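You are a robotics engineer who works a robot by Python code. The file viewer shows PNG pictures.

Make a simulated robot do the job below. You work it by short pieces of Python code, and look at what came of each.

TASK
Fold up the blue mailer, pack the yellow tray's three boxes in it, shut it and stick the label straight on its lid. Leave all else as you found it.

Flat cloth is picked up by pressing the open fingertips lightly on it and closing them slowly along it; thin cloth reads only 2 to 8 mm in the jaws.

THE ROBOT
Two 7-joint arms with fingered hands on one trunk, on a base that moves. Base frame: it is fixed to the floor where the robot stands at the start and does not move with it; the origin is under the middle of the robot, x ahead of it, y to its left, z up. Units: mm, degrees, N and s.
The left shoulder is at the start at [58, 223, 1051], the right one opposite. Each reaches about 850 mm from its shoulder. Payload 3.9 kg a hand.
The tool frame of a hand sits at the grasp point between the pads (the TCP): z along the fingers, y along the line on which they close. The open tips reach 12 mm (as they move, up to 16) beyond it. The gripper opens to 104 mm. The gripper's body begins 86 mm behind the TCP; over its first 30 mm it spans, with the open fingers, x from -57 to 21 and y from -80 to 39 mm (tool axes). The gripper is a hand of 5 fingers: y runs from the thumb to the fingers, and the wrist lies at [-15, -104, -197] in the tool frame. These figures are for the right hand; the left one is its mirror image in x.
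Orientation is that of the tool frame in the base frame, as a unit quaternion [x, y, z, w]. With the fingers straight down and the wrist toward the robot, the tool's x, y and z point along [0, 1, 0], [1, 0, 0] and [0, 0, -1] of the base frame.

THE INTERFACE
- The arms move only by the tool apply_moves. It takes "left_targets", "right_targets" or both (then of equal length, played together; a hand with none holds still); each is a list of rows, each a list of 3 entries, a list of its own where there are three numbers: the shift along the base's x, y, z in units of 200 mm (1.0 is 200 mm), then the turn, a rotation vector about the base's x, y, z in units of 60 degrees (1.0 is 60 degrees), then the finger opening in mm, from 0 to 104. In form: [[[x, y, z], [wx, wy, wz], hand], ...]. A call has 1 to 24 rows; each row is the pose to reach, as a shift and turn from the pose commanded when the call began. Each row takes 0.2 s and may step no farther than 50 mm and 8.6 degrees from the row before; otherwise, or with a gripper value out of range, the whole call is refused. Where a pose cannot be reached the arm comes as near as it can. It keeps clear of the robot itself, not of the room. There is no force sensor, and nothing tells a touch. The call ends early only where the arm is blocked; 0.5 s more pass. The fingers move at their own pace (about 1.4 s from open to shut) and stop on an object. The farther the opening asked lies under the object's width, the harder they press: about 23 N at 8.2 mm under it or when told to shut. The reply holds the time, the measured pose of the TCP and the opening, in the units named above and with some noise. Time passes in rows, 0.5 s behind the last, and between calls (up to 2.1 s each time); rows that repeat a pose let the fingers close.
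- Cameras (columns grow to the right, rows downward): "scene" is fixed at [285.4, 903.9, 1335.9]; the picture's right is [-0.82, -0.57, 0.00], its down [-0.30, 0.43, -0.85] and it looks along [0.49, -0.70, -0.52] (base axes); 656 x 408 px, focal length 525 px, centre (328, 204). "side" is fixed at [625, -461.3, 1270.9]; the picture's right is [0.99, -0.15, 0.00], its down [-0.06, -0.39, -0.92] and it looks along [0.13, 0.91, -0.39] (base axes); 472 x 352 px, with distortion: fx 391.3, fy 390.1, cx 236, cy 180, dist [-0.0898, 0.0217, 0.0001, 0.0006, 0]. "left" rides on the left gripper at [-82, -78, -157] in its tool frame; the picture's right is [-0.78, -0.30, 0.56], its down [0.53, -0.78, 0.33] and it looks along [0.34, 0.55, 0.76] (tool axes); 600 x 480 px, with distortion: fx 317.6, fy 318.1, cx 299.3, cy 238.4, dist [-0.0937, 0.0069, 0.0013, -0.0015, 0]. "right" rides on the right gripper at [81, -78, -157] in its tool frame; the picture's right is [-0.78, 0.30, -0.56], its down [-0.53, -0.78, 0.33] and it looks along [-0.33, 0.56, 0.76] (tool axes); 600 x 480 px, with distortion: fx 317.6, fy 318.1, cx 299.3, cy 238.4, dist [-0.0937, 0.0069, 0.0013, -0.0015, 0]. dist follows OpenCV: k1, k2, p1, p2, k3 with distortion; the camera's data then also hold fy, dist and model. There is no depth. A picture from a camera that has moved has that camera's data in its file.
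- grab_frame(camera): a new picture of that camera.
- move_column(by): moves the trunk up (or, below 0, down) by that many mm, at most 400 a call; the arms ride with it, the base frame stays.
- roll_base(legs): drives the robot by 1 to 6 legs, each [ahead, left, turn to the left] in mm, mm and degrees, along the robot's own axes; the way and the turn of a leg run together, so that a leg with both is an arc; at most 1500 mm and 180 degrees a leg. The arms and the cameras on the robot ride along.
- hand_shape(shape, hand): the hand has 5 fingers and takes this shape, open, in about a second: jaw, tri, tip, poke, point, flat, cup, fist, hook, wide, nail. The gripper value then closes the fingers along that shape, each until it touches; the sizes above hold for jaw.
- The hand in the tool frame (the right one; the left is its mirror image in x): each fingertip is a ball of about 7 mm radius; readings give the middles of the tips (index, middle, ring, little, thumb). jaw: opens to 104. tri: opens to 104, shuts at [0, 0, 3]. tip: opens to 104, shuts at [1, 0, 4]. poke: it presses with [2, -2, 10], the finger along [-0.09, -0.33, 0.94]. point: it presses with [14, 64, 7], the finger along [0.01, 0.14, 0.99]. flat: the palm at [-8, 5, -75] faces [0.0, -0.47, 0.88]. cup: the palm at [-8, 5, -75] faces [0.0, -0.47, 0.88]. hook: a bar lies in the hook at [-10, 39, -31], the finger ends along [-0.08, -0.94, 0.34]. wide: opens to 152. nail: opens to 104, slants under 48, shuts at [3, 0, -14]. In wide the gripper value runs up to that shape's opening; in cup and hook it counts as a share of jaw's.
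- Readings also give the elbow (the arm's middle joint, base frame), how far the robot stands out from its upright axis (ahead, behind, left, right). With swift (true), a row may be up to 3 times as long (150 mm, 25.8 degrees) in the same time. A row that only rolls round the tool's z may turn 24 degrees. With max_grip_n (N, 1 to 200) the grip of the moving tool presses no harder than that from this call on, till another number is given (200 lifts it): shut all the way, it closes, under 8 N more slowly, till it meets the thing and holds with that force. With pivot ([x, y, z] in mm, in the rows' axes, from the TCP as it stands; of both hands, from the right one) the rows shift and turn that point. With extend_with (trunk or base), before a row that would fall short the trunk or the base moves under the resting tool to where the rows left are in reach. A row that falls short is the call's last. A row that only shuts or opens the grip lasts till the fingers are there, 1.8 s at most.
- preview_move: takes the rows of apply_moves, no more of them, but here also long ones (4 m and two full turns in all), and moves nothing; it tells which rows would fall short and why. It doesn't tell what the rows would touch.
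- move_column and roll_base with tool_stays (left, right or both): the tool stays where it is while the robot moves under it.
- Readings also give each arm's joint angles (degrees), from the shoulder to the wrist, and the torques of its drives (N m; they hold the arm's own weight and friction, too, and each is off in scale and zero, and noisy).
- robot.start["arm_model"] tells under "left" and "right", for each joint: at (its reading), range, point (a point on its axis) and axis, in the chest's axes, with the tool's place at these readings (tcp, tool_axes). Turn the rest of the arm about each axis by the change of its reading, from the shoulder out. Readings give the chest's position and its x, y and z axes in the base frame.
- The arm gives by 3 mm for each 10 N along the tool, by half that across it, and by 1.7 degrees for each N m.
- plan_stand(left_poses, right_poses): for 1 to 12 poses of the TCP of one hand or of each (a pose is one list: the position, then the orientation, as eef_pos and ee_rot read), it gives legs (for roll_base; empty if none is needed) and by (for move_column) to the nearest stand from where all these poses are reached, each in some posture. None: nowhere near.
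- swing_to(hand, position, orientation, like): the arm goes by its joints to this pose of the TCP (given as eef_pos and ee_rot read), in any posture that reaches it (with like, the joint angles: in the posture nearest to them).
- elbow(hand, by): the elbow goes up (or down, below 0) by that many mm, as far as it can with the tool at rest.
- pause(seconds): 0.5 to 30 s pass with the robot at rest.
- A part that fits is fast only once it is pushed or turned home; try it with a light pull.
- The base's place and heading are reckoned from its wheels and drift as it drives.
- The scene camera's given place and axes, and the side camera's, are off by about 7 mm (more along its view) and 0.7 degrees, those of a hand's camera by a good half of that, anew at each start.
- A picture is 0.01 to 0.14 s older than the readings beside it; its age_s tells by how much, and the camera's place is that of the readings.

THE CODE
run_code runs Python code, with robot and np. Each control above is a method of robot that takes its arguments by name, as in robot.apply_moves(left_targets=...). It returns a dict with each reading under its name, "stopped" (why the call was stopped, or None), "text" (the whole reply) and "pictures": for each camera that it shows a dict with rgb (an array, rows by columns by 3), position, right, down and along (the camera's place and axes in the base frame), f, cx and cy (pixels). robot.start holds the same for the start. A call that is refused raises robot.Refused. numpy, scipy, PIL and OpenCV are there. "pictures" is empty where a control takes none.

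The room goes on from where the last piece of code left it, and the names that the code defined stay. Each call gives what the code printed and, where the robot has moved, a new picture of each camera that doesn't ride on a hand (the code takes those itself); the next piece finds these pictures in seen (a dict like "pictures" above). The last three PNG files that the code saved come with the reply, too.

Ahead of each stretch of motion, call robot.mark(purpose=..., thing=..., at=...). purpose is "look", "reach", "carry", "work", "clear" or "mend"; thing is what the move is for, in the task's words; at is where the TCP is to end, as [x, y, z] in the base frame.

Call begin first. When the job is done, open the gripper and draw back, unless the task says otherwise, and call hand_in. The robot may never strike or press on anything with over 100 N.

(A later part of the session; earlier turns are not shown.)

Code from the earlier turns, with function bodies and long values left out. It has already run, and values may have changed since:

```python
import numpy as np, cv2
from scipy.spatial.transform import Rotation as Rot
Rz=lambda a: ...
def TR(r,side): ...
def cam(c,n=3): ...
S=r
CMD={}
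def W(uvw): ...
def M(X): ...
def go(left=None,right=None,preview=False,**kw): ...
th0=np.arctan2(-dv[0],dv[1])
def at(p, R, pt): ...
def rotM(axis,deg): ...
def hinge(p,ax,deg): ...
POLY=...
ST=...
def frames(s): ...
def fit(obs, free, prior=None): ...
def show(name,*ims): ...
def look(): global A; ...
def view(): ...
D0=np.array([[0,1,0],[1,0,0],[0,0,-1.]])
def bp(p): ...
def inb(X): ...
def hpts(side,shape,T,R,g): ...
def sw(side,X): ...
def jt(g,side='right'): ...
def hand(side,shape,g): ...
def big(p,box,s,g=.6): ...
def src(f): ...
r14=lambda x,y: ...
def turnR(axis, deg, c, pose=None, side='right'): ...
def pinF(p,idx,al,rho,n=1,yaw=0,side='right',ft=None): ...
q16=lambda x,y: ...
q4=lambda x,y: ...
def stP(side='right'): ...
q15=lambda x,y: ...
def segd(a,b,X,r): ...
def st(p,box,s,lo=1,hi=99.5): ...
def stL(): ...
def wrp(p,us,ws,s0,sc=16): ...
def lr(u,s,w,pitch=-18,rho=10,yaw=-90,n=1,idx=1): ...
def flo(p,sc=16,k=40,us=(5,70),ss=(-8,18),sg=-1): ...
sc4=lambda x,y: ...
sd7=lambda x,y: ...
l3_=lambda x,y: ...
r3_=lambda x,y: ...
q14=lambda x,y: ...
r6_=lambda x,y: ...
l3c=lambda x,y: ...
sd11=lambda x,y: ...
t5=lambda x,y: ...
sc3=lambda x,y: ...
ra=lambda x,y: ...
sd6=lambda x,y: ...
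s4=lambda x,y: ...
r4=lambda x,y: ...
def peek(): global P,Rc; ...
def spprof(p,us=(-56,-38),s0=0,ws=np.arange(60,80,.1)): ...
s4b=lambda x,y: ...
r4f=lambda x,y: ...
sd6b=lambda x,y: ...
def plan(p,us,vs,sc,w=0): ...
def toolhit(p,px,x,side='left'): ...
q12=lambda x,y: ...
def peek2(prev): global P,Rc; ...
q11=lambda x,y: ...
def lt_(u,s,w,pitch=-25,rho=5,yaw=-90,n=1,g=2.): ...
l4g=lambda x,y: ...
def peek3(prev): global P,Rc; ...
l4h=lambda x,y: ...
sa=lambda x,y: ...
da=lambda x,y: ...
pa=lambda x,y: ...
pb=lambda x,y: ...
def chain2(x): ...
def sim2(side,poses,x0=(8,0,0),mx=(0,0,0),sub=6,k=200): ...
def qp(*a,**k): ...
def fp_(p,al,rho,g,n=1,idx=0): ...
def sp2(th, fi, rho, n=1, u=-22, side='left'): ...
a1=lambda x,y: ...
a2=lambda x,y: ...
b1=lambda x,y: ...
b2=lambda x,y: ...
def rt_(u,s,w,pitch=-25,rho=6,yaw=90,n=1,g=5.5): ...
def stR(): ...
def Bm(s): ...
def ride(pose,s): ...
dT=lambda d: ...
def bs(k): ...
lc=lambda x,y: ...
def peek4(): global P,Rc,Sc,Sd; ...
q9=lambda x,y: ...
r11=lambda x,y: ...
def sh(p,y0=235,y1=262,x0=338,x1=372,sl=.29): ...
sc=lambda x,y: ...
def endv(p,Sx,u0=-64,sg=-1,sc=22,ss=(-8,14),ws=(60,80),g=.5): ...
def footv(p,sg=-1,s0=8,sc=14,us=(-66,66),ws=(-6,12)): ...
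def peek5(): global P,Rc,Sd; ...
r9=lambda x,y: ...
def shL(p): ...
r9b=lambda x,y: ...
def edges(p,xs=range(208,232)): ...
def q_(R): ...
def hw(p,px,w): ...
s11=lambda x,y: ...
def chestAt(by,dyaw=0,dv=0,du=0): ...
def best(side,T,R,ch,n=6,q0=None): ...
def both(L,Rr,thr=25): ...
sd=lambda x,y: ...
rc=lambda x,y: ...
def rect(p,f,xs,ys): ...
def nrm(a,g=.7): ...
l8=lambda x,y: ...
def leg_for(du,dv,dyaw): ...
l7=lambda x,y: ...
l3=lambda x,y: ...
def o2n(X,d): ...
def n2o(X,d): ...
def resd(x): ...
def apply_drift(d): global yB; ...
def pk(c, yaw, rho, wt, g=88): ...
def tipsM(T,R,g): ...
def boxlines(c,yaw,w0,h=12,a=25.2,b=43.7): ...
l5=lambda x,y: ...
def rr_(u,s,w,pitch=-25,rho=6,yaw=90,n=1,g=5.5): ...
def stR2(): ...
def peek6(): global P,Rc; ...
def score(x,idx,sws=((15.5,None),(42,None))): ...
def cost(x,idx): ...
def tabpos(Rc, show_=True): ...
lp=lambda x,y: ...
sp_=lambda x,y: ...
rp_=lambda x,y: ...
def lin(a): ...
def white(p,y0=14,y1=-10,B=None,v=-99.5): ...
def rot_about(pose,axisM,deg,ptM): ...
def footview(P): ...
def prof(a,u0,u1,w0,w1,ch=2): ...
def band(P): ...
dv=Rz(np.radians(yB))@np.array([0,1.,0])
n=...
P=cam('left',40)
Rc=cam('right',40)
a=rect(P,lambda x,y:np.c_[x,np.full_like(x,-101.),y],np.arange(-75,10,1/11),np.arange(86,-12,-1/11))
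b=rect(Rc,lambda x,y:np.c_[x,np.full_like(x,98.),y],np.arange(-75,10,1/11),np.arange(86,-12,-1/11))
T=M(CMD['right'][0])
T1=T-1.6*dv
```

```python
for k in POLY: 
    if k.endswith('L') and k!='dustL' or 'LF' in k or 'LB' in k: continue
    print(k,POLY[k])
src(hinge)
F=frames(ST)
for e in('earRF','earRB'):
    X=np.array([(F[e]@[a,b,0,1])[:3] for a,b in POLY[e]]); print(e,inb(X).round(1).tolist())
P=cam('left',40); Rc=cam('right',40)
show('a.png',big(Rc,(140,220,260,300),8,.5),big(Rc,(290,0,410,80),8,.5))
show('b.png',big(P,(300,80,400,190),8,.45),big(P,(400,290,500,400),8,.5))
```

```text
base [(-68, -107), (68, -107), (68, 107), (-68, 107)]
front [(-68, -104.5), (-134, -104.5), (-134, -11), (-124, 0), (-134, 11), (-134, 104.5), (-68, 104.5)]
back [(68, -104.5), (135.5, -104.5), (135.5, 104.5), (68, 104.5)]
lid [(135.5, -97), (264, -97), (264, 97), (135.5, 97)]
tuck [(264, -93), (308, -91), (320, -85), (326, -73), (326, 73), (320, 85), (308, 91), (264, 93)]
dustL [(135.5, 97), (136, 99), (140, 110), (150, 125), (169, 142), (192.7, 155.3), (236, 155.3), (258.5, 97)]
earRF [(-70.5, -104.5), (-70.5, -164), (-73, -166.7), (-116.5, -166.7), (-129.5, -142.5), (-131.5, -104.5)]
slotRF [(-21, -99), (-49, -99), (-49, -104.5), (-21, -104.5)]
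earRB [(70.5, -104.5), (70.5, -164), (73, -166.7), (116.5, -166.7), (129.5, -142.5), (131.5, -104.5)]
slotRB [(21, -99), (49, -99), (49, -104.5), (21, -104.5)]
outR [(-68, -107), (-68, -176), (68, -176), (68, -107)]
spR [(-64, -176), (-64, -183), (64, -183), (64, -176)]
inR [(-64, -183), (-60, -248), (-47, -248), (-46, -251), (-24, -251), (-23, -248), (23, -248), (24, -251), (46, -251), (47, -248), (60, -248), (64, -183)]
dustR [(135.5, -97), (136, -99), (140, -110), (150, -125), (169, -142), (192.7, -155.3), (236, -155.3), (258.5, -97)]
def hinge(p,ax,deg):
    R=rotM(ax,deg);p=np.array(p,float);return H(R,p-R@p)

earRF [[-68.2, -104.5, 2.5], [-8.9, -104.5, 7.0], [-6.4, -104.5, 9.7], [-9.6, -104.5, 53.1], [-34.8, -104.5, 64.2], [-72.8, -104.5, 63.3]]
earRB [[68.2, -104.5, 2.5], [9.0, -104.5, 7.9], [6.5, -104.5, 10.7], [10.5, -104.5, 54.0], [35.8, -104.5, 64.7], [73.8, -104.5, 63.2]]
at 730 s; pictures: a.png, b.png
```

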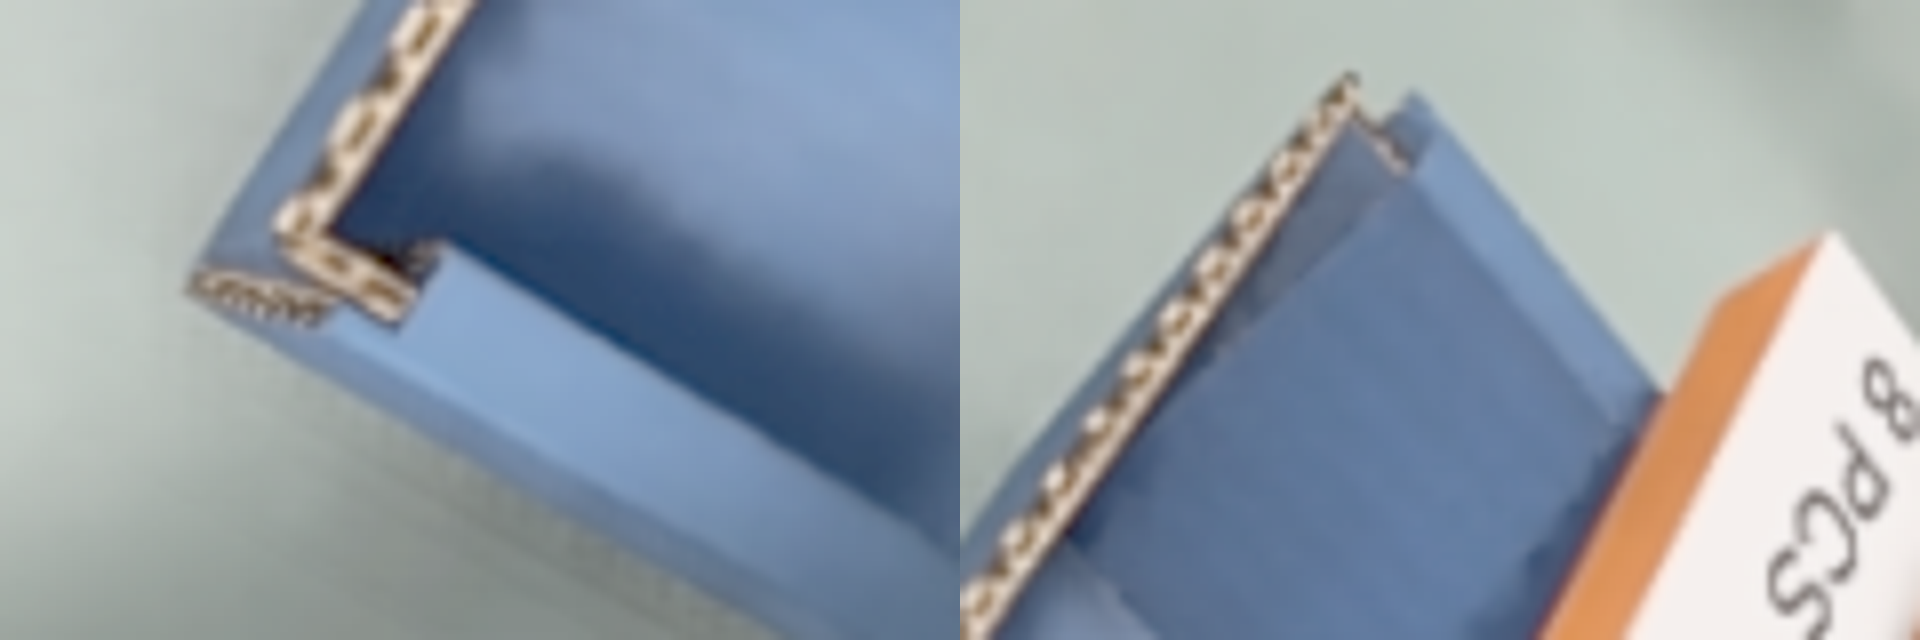

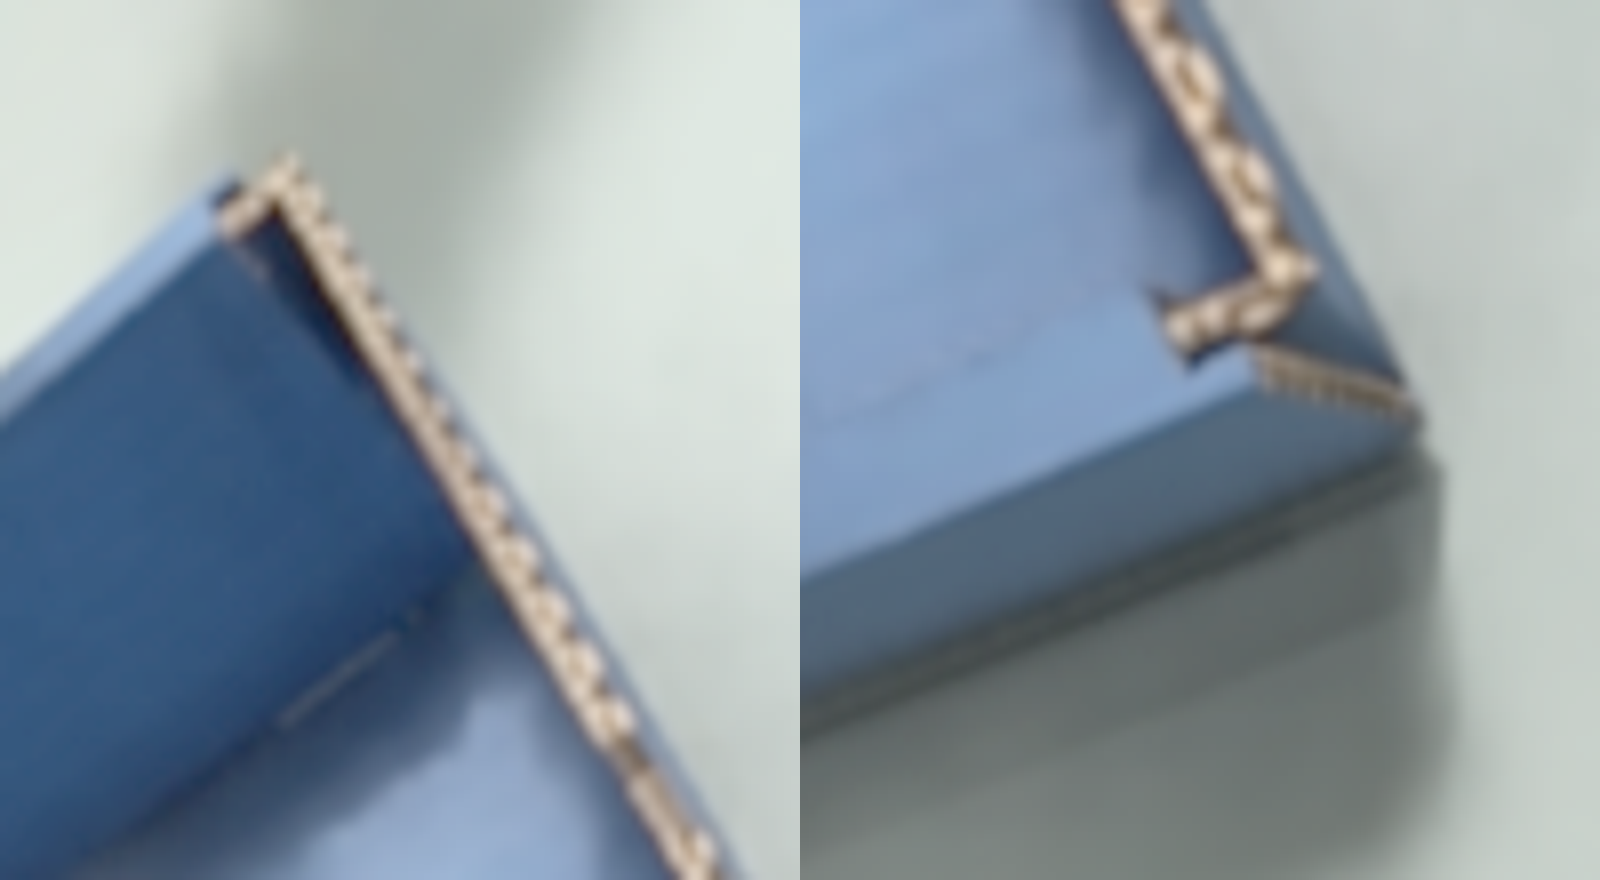

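```python
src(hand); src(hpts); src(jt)
T,R=TR(S,'right'); X,r_,n_=hpts('right','jaw',M(T),R,5.5)
k=np.array([n[0]=='t' for n in n_])
print(np.c_[inb(X[k])[:,0],sw('right',X[k]),r_[k]].round(1)[:20], n_[k][:20])
Sd=cam('side',60); Sc=cam('scene',60)
show('a.png',big(Sd,(185,160,265,240),11,.6),big(Sc,(315,150,395,230),11,.6))
show('b.png',big(P,(215,110,325,220),8,.55),big(Rc,(255,250,375,360),8,.55))
```

```text
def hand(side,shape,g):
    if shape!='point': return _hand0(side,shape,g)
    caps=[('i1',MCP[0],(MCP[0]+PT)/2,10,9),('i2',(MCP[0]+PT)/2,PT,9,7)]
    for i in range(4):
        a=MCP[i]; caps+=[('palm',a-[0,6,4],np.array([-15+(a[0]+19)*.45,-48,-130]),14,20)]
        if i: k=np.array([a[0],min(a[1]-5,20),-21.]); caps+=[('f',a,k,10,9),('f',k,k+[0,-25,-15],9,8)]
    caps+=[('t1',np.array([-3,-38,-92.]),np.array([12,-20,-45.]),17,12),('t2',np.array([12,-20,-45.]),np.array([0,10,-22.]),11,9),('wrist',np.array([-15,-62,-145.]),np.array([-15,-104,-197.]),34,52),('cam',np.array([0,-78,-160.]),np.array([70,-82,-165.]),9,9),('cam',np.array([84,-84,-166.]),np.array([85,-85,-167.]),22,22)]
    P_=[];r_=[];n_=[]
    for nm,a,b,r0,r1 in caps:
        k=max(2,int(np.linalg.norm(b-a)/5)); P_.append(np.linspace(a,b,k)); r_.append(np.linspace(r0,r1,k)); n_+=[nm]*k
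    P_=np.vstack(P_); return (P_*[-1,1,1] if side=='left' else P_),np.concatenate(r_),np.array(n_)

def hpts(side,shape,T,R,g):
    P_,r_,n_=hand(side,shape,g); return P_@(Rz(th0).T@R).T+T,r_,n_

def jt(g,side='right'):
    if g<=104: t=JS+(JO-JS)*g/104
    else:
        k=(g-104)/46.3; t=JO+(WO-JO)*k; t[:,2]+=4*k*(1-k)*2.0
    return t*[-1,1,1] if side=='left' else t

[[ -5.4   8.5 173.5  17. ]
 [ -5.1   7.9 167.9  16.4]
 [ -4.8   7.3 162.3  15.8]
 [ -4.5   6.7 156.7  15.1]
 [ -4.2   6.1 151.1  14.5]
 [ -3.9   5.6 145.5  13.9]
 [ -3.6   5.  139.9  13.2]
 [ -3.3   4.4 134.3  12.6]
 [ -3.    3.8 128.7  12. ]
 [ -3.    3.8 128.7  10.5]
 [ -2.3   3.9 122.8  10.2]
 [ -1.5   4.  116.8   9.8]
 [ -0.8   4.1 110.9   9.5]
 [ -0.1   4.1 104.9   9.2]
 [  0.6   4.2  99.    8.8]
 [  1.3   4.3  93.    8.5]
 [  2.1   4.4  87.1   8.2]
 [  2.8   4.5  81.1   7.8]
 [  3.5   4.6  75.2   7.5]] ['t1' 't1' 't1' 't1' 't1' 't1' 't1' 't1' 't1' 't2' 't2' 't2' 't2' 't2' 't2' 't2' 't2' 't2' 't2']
at 730 s; pictures: a.png, b.png
```

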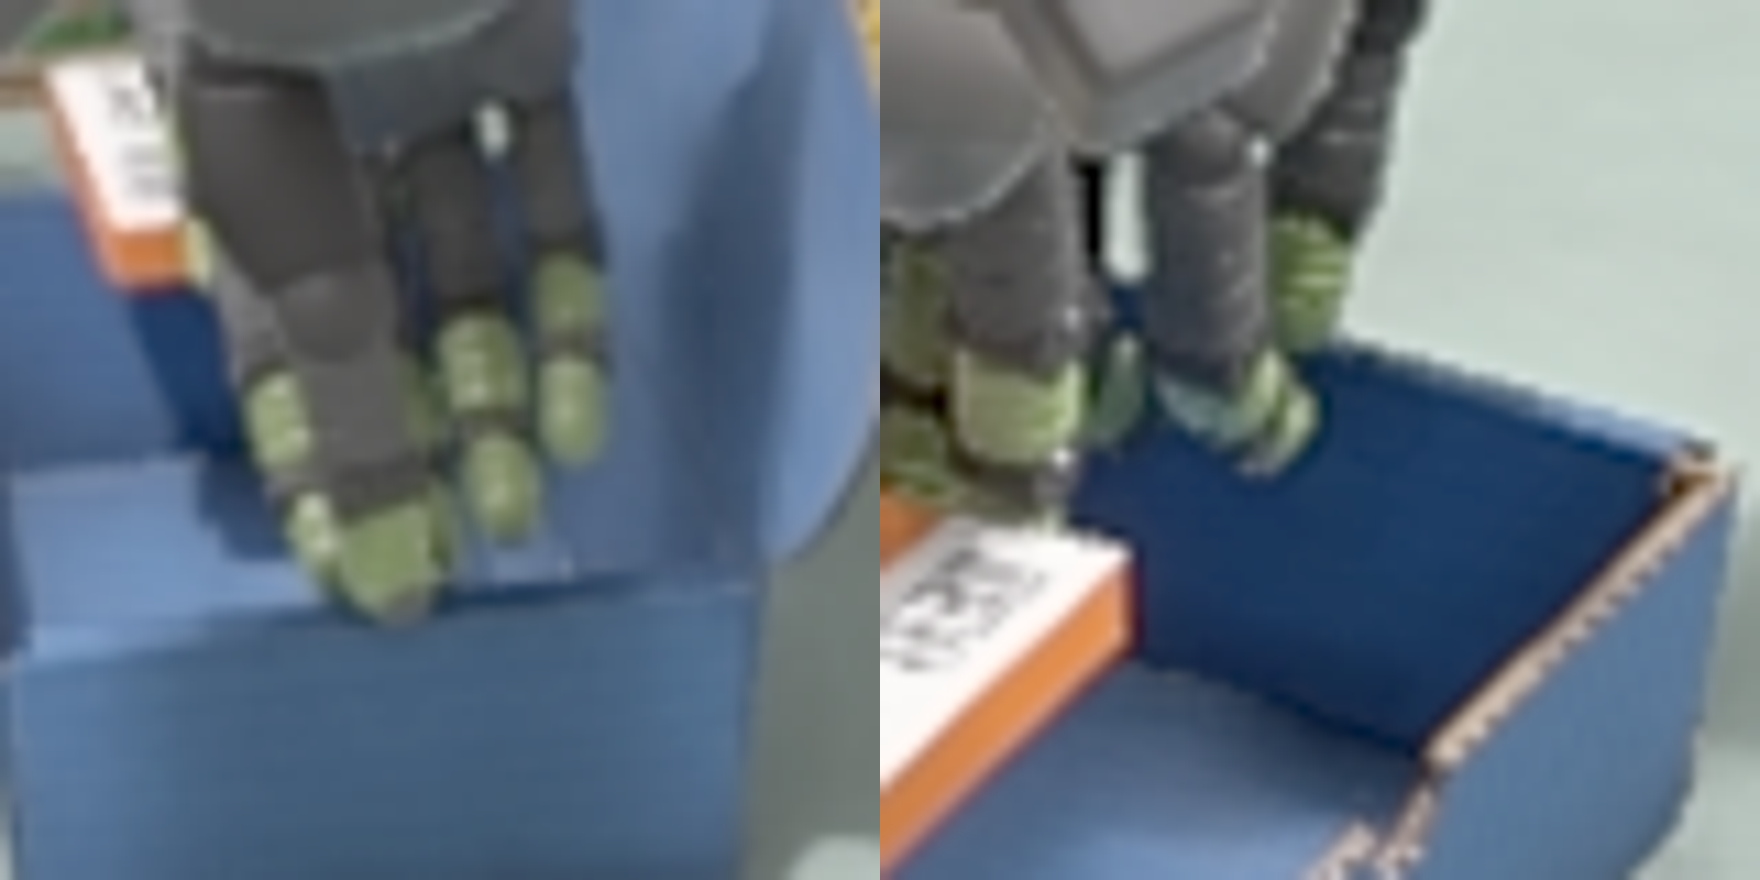

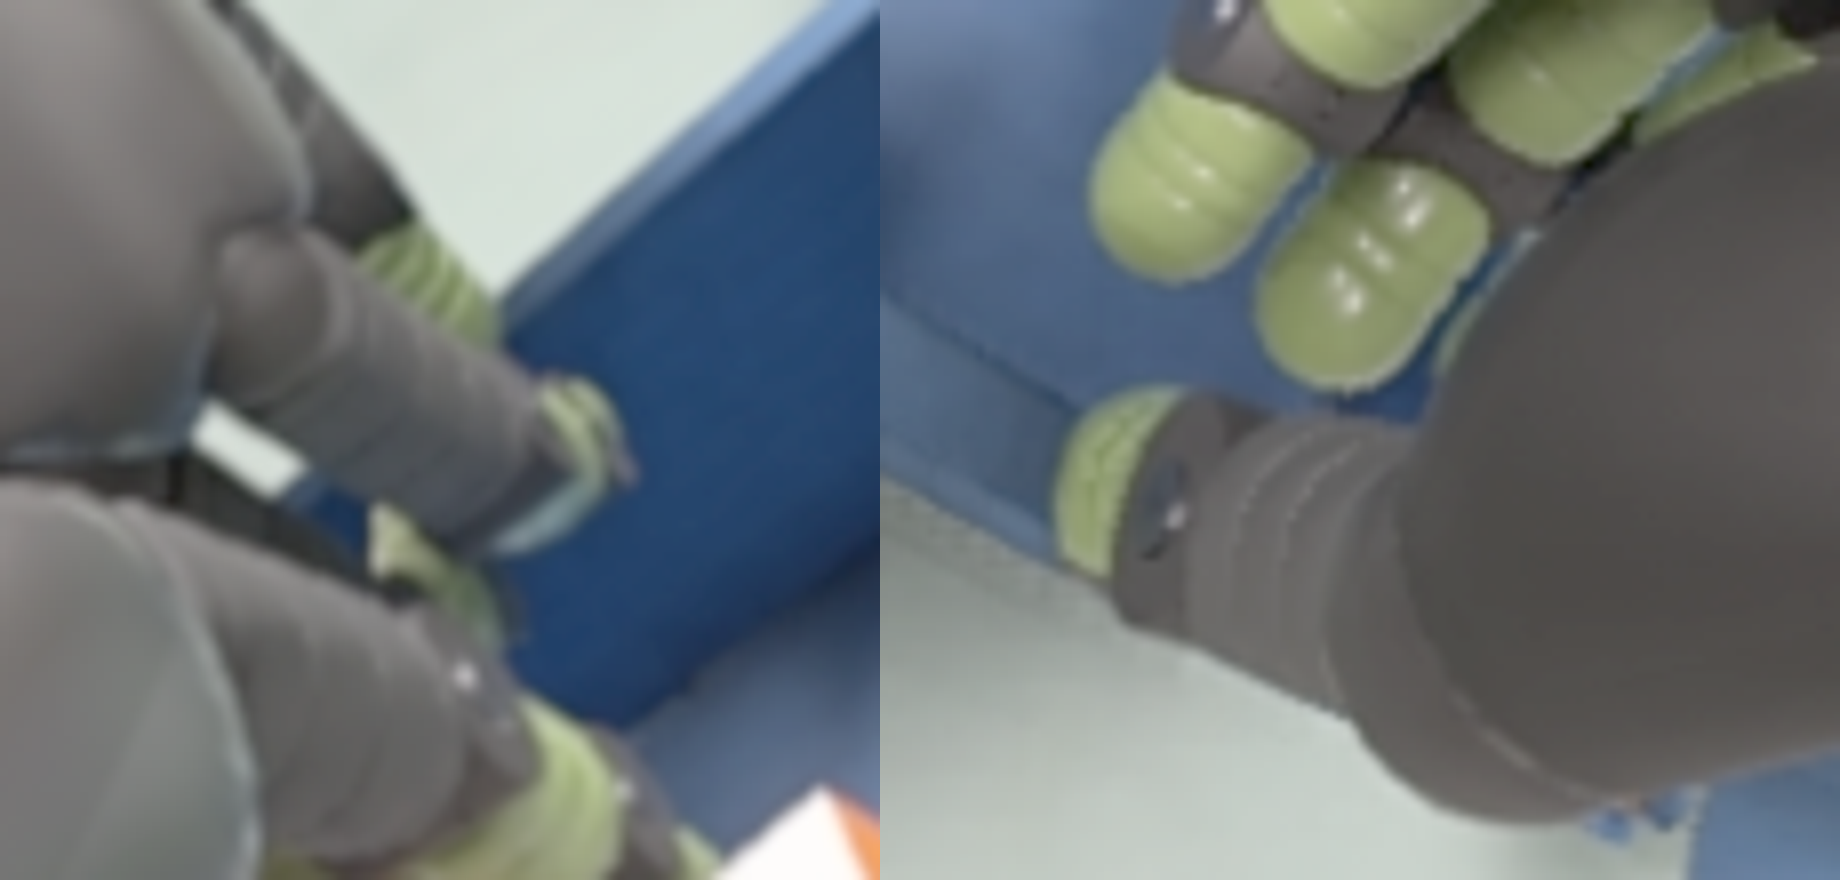

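```python
T=M(CMD['right'][0]); T1=T+[0,0,19]; T2=T+4.0*dv+[0,0,23]
robot.mark(purpose='work',thing='blue mailer, right side wall',at=W(T2).tolist())
r=go(right=[(T1,None,None,3),(T2,None,None,1)])
stR2(); peek6(); band(P)
```

```text
left tcp [21.09 57.19 94.71] err [ 0.14  1.64 -0.79] 0.2deg g 86.0 q [ 73.  58. -33. 122.  93. -86.  -6.] tq [12.23, 3.57, 5.73, 0.06, 0.09, 1.09, -0.16]
   tips [[16.2, 7.0, 91.4], [33.2, 5.5, 91.7], [49.0, 6.6, 97.2], [63.3, 11.3, 112.0], [20.8, 104.6, 90.3]]
right tcp [ 26.85 -88.03  80.21] err [-0.11  0.24  0.96] 0.3deg g 4.8 q [102.   4. -70.  74.  94. -92. -45.] tq [17.07, 1.49, 5.91, 2.93, 0.21, 0.55, 0.11]
   tips [[21.4, -78.5, 72.8], [38.0, -80.4, 75.0], [54.4, -79.4, 79.3], [69.7, -74.2, 91.7], [23.6, -92.5, 80.4]]
  >> right joints allow a turn about the tool's z of: [150.0, -60.0]
R [[-2.4, 28.9, 73.8], [14.3, 27.6, 76.0], [30.6, 29.1, 80.3], [45.7, 34.9, 92.7], [0.3, 15.0, 81.4]] [[6.5, 10.9, 3.7], [3.1, -4.5, 0.9]]
FR [0.3 0.1 0.3]
white/wall -0.01 at w 11.5 ref 27.2
code646:6: RuntimeWarning: invalid value encountered in scalar divide
  c=lambda d,k:(ys[k-8:k+9]*np.clip(d[k-8:k+9],0,None)).sum()/np.clip(d[k-8:k+9],0,None).sum()
band 64.33 nan nan
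at 731 s; pictures: scene, side, a.png
```

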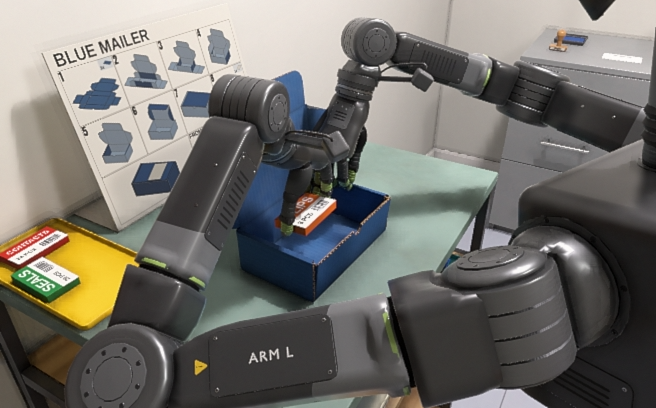

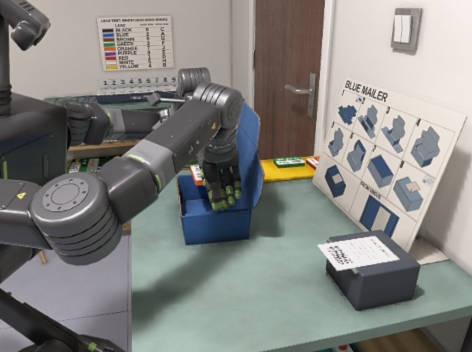

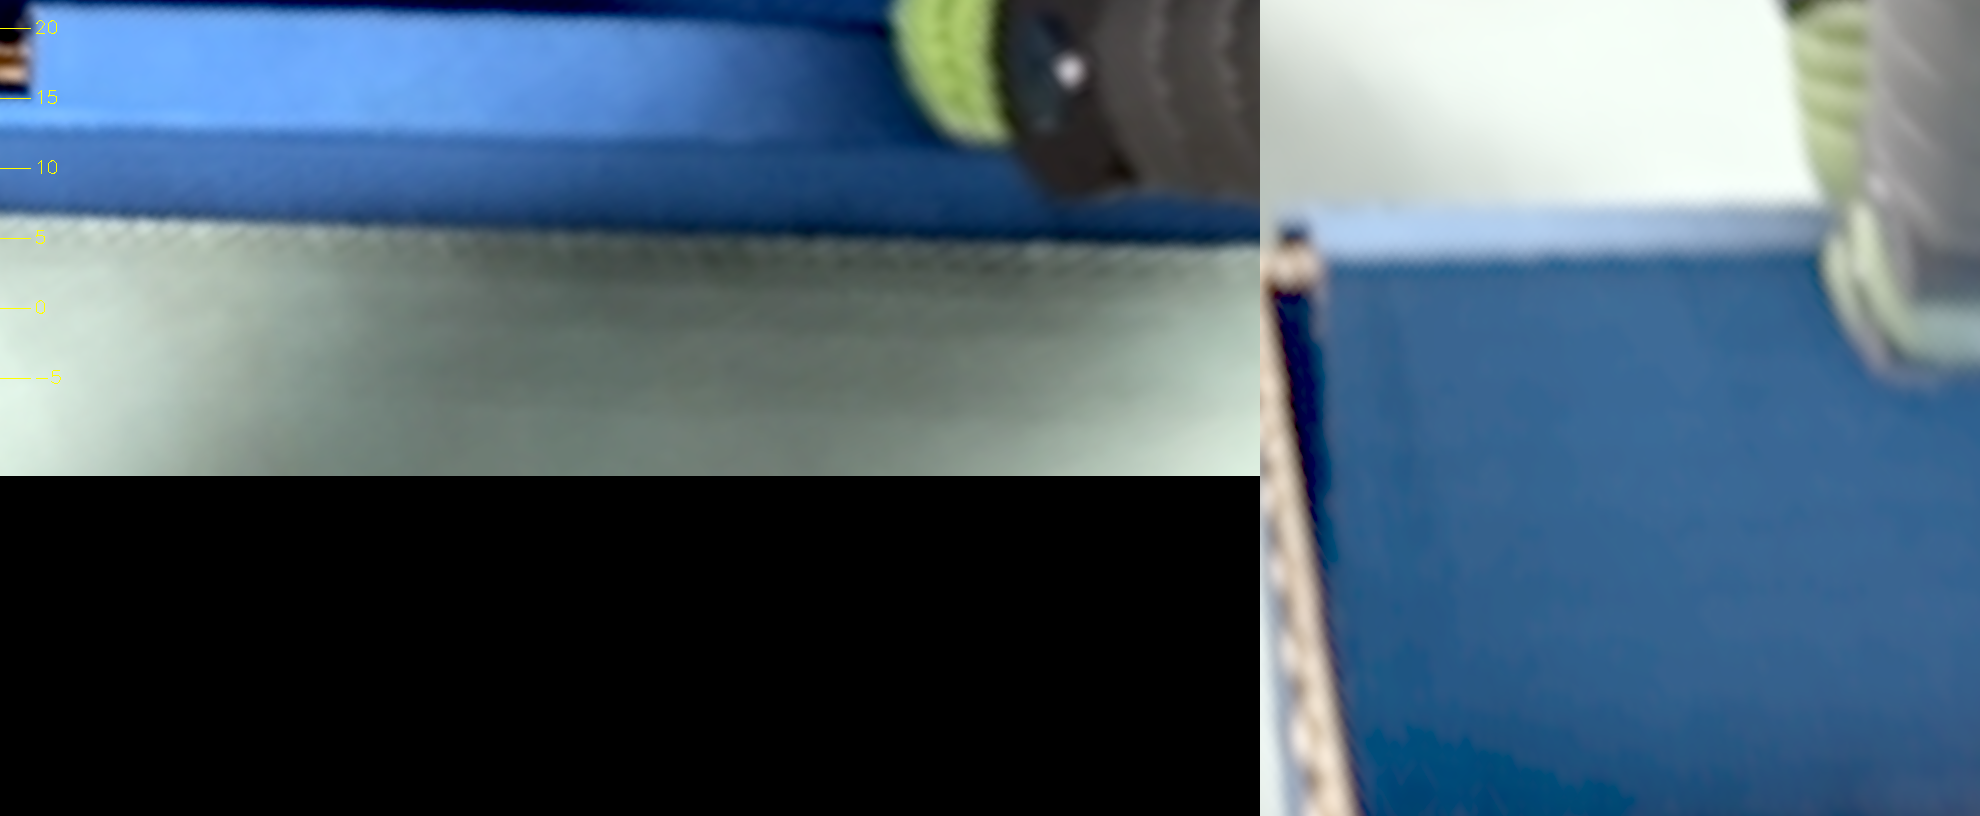

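```python
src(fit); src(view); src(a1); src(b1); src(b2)
ST['v']+=11; ST['yaw']-=1.5; ST['u']-=1; look()
```

```text
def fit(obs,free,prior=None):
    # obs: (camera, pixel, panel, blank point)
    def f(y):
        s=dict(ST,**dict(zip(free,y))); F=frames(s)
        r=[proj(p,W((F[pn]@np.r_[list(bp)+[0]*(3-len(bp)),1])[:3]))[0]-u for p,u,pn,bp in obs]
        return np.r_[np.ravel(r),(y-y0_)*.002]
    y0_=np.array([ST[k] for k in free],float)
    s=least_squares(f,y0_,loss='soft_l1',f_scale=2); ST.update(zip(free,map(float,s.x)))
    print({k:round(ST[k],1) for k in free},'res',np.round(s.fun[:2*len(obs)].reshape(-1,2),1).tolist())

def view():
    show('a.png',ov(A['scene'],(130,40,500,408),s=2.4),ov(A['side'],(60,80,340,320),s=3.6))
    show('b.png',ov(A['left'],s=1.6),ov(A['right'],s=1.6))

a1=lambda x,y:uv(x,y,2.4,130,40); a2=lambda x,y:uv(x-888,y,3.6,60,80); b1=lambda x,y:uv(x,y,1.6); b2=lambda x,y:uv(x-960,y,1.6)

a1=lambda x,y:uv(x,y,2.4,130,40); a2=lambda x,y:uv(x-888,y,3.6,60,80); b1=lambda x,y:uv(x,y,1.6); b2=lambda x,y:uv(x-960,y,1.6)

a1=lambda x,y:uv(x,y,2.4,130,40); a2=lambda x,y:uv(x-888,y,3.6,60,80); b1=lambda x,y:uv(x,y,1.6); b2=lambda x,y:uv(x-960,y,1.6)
at 731 s; pictures: a.png, b.png
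```

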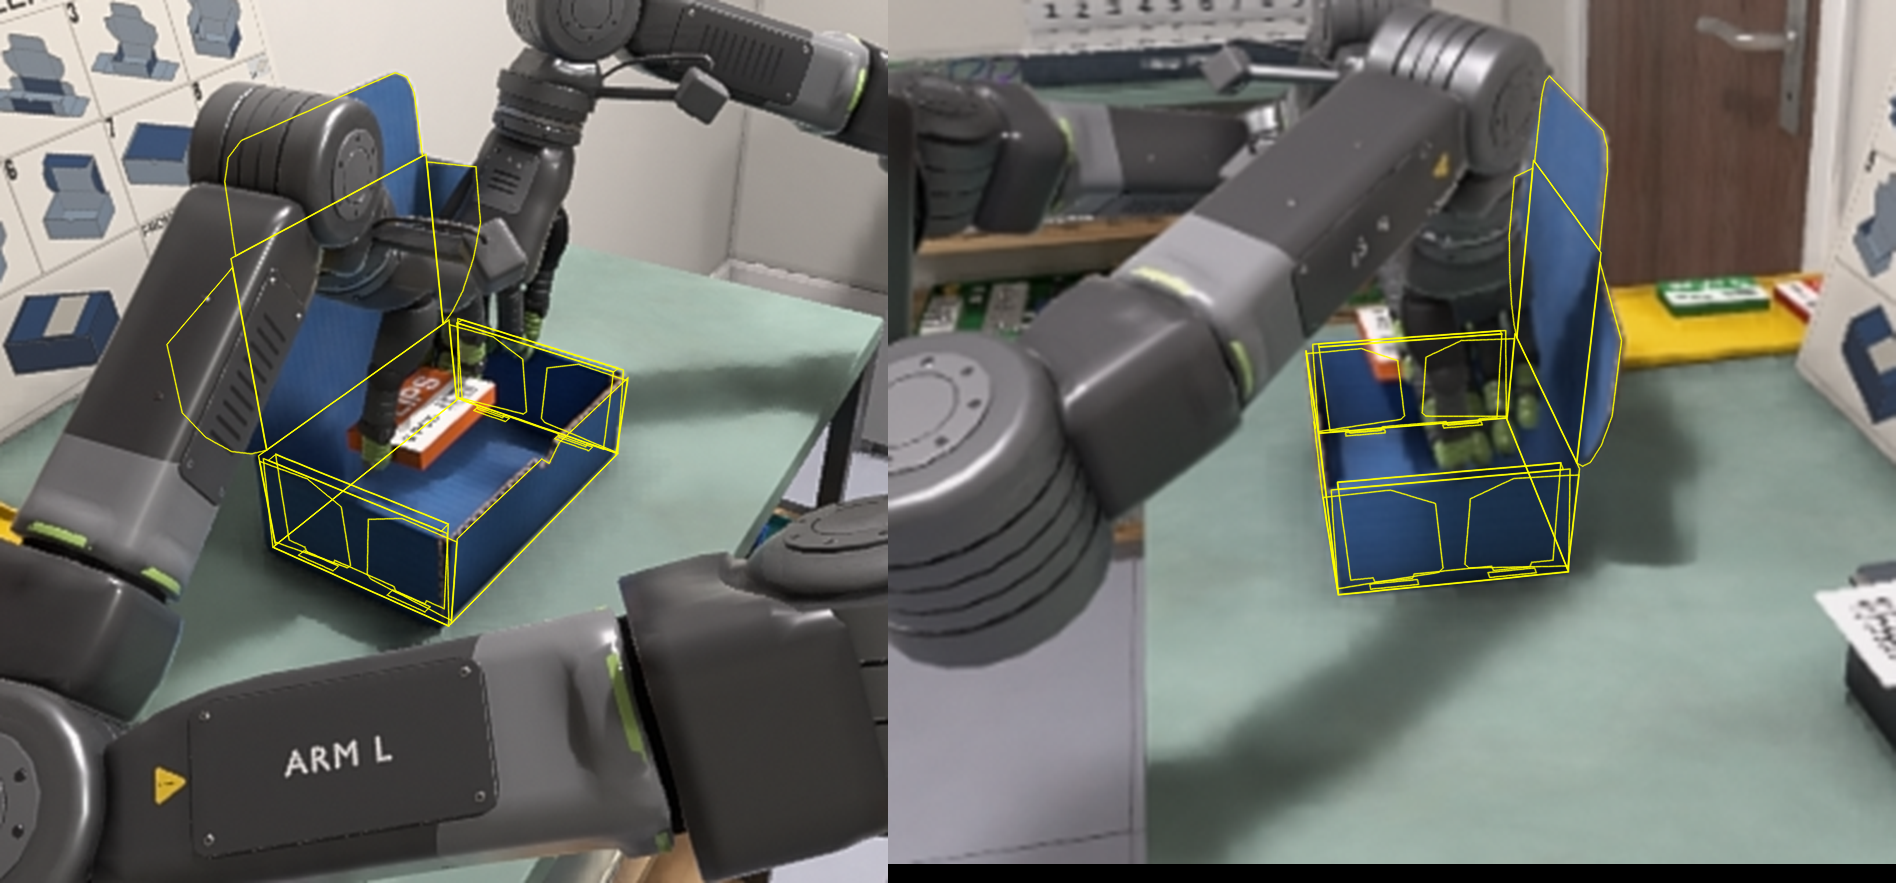

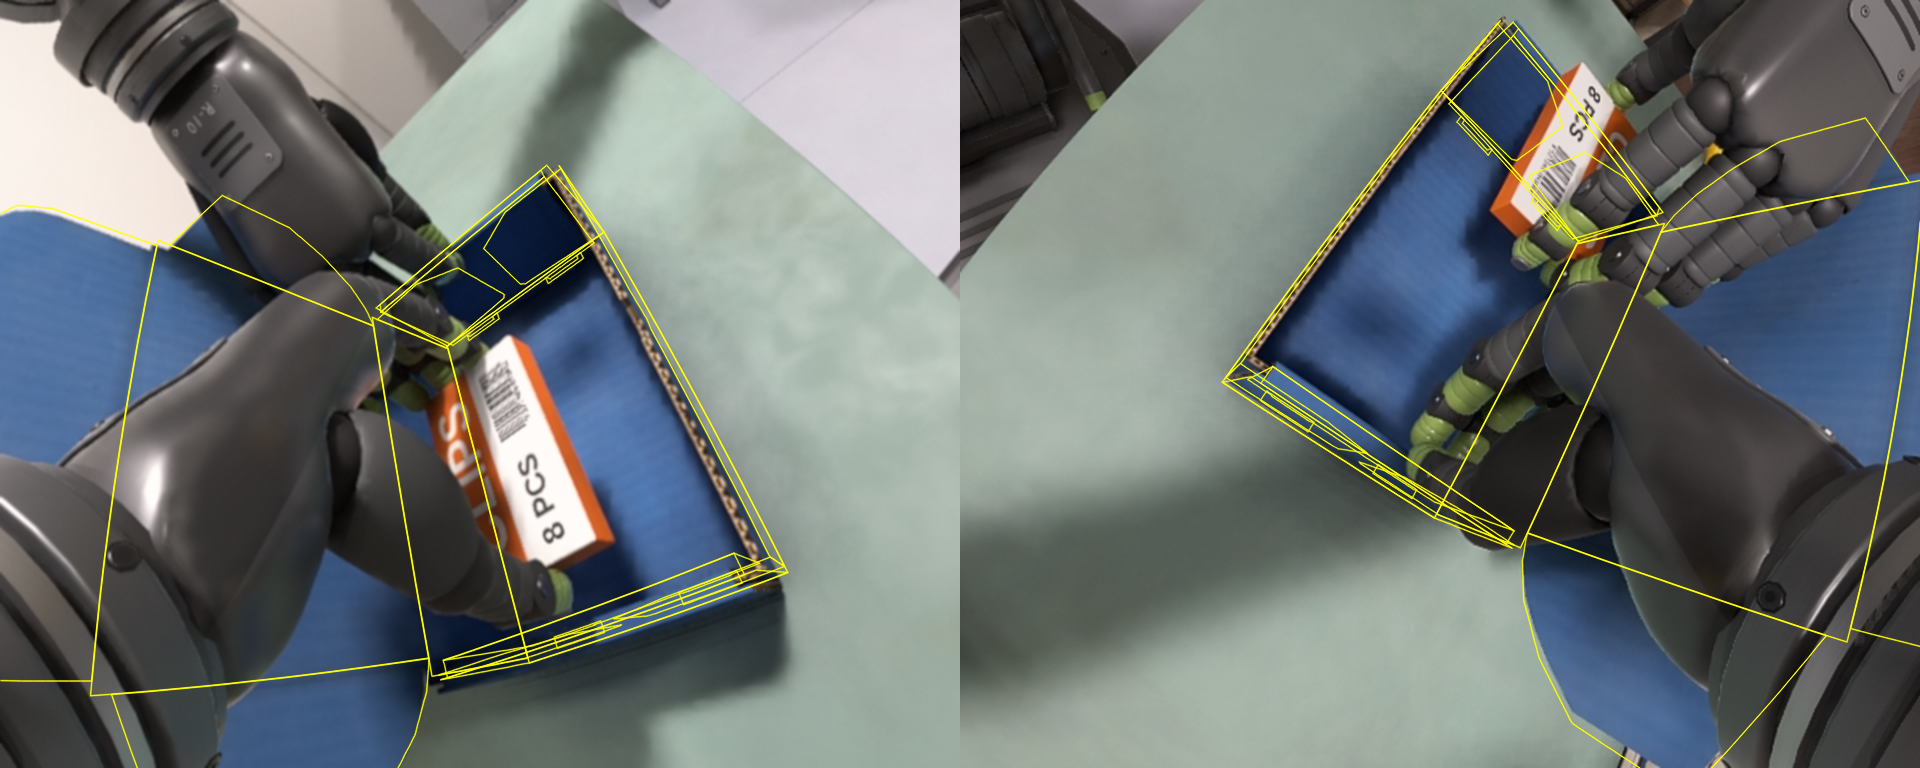

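```python
ST['v']+=3.0; ST['yaw']=-3.2; ST['u']=26.; yB=ST['yaw']; dv=Rz(np.radians(yB))@np.array([0,1.,0])
stR2(); peek6(); band(P)
show('b.png',big(Rc,(240,225,360,345),8,.55),big(P,(240,90,360,210),8,.5))
```

```text
R [[0.5, 14.9, 73.8], [17.2, 13.9, 76.0], [33.5, 15.8, 80.3], [48.5, 21.9, 92.7], [3.5, 1.0, 81.4]] [[6.5, 10.9, 3.7], [3.1, -4.5, 0.9]]
FR [0.3 0.1 0.3]
white/wall 0.09 at w 1.0 ref 10.3
band 70.59 69.05 1.55
at 731 s; pictures: a.png, b.png
```

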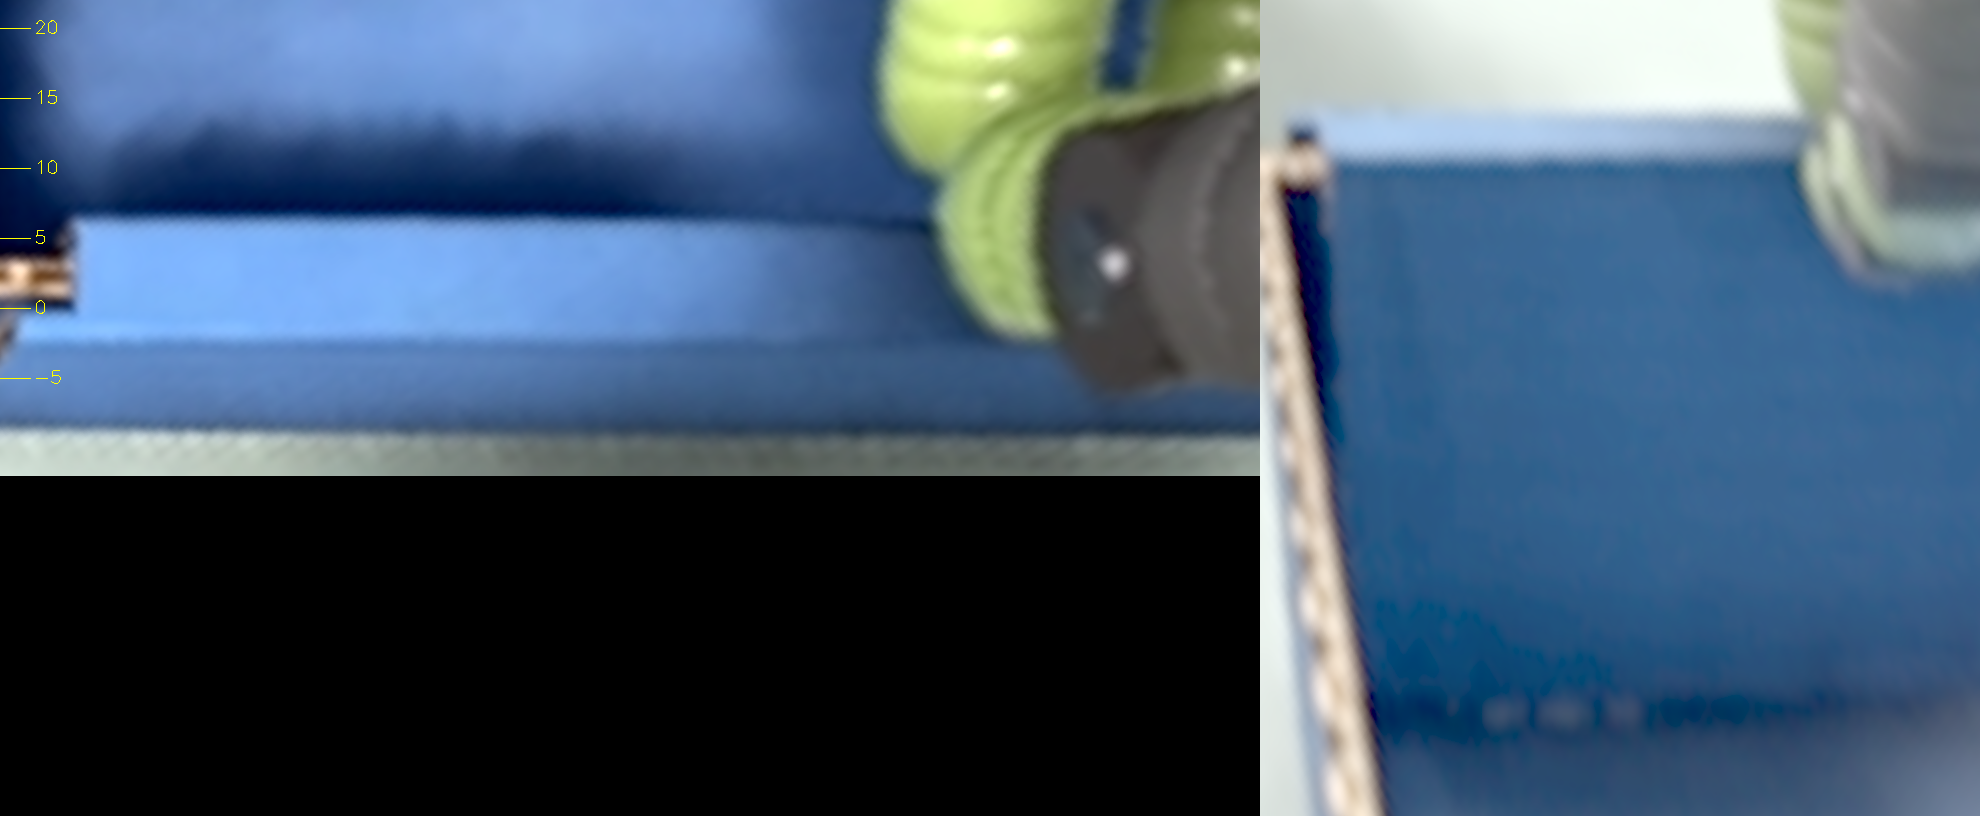

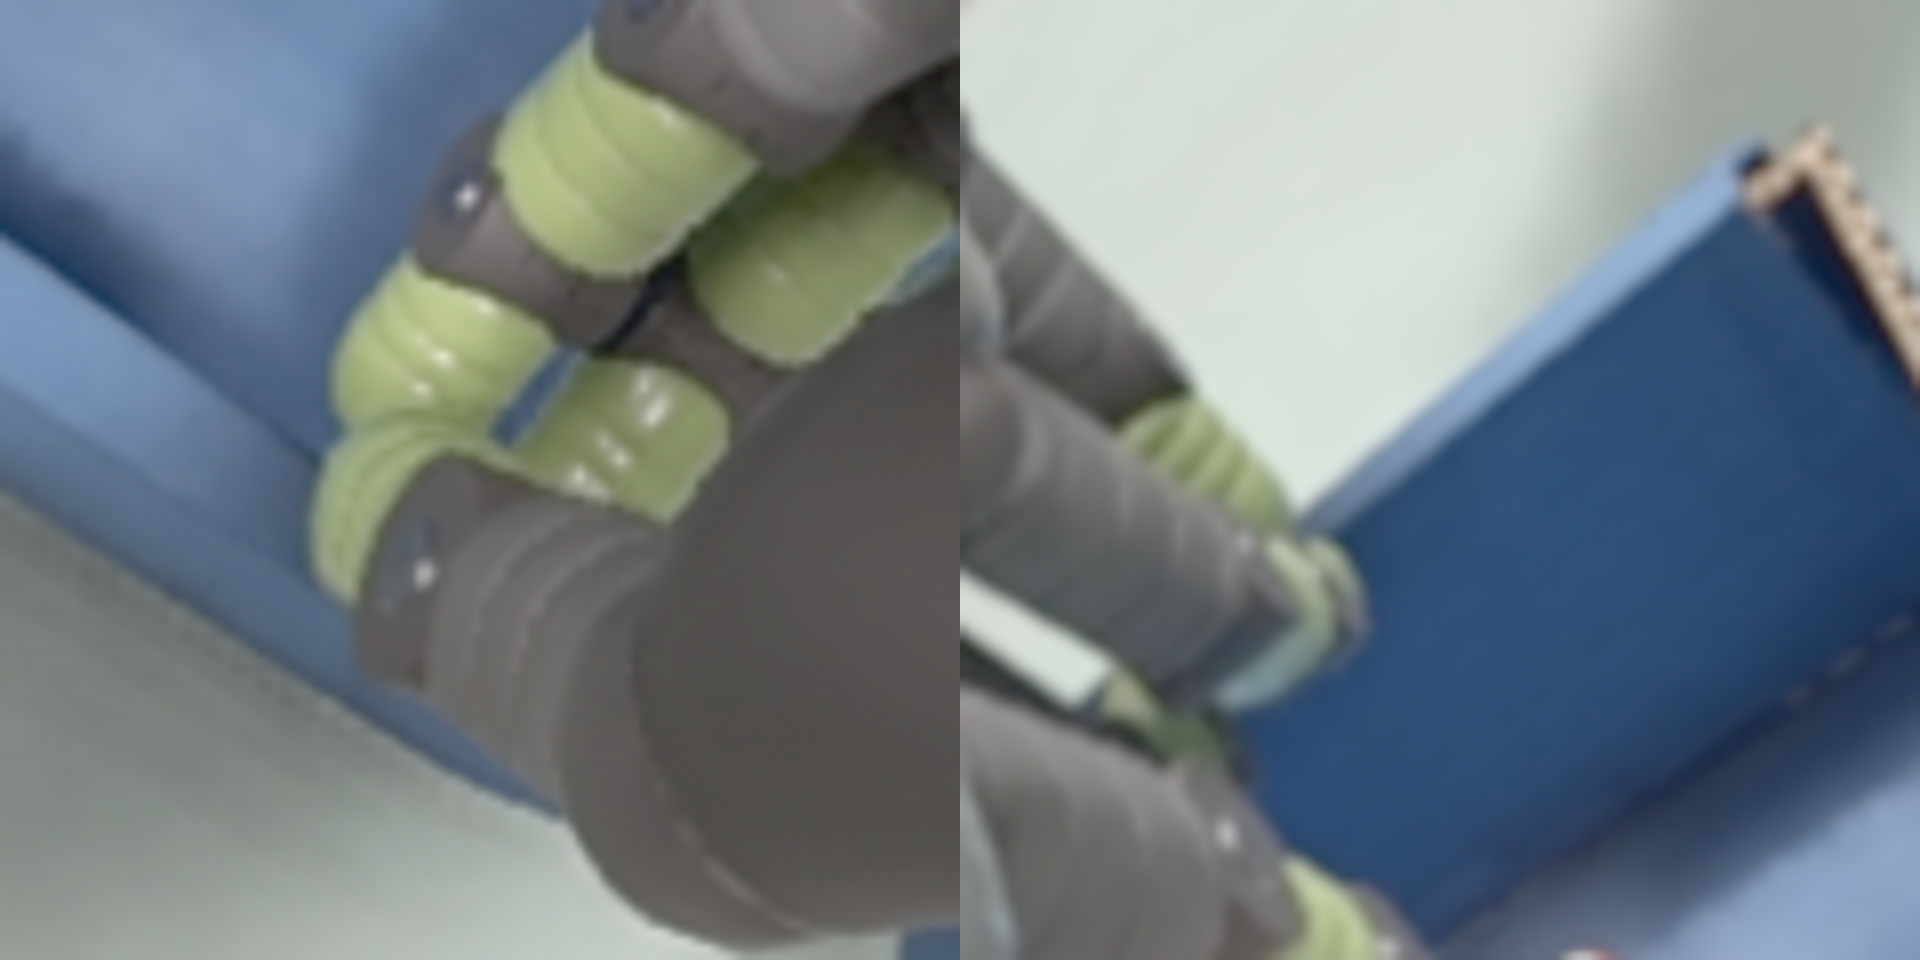

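```python
def rr2(u,s,w,pitch=-17,rho=6,yaw=90,n=1,g=16):
    R=Rz(th0)@Rz(np.radians(yB))@rotM([0,1,0],-rho)@Rot.from_euler('ZY',[yaw,-pitch],degrees=True).as_matrix()@D0
    t=jt(g); T=at(bp([u,-107+s,w-1]),R,t[4]); X=T+t@(Rz(th0).T@R).T; print(np.c_[inb(X)[:,0],sw('right',X)].round(1).tolist()); return T,R,g,n
p1=rr2(0,9,81.5)
print(np.degrees(Rot.from_matrix(p1[1]@CMD['right'][1].T).magnitude()), p1[0]-M(CMD['right'][0]))
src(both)
Lp=(M(CMD['left'][0]),CMD['left'][1],86)
print(both(Lp,p1[:3]), both(Lp,rr2(0,9,74)[:3]))
```

```text
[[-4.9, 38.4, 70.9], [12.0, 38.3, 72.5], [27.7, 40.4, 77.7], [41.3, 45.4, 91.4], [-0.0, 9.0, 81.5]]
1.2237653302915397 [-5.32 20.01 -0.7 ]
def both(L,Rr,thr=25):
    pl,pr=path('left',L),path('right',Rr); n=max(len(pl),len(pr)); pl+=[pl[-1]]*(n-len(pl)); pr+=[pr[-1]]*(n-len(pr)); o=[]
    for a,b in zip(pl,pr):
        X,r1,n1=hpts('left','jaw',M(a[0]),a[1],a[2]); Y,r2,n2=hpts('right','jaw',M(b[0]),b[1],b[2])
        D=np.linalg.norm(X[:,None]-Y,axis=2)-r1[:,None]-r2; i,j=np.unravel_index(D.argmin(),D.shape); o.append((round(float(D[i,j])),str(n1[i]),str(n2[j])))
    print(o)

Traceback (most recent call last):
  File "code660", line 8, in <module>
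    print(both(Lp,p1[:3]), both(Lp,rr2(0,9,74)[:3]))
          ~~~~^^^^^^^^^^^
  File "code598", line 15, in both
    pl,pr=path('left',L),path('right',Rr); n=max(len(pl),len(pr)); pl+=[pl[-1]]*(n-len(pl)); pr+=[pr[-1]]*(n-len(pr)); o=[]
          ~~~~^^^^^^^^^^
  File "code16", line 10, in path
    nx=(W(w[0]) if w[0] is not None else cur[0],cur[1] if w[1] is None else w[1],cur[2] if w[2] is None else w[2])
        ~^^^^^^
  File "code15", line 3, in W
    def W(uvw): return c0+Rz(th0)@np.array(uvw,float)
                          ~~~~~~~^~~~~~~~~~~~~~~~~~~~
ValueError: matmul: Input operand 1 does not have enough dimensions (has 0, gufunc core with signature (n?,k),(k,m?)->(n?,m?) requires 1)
at 731 s; pictures: none, as the robot has not moved
```

```python
both([(None,None,None,1)],[p1,rr2(0,9,72)])
```

```text
[[-4.9, 38.4, 61.4], [12.0, 38.3, 63.0], [27.7, 40.4, 68.2], [41.3, 45.4, 81.9], [-0.0, 9.0, 72.0]]
[(-4, 'm1', 'm1'), (-3, 'm1', 'm1')]
at 731 s; pictures: none, as the robot has not moved
```

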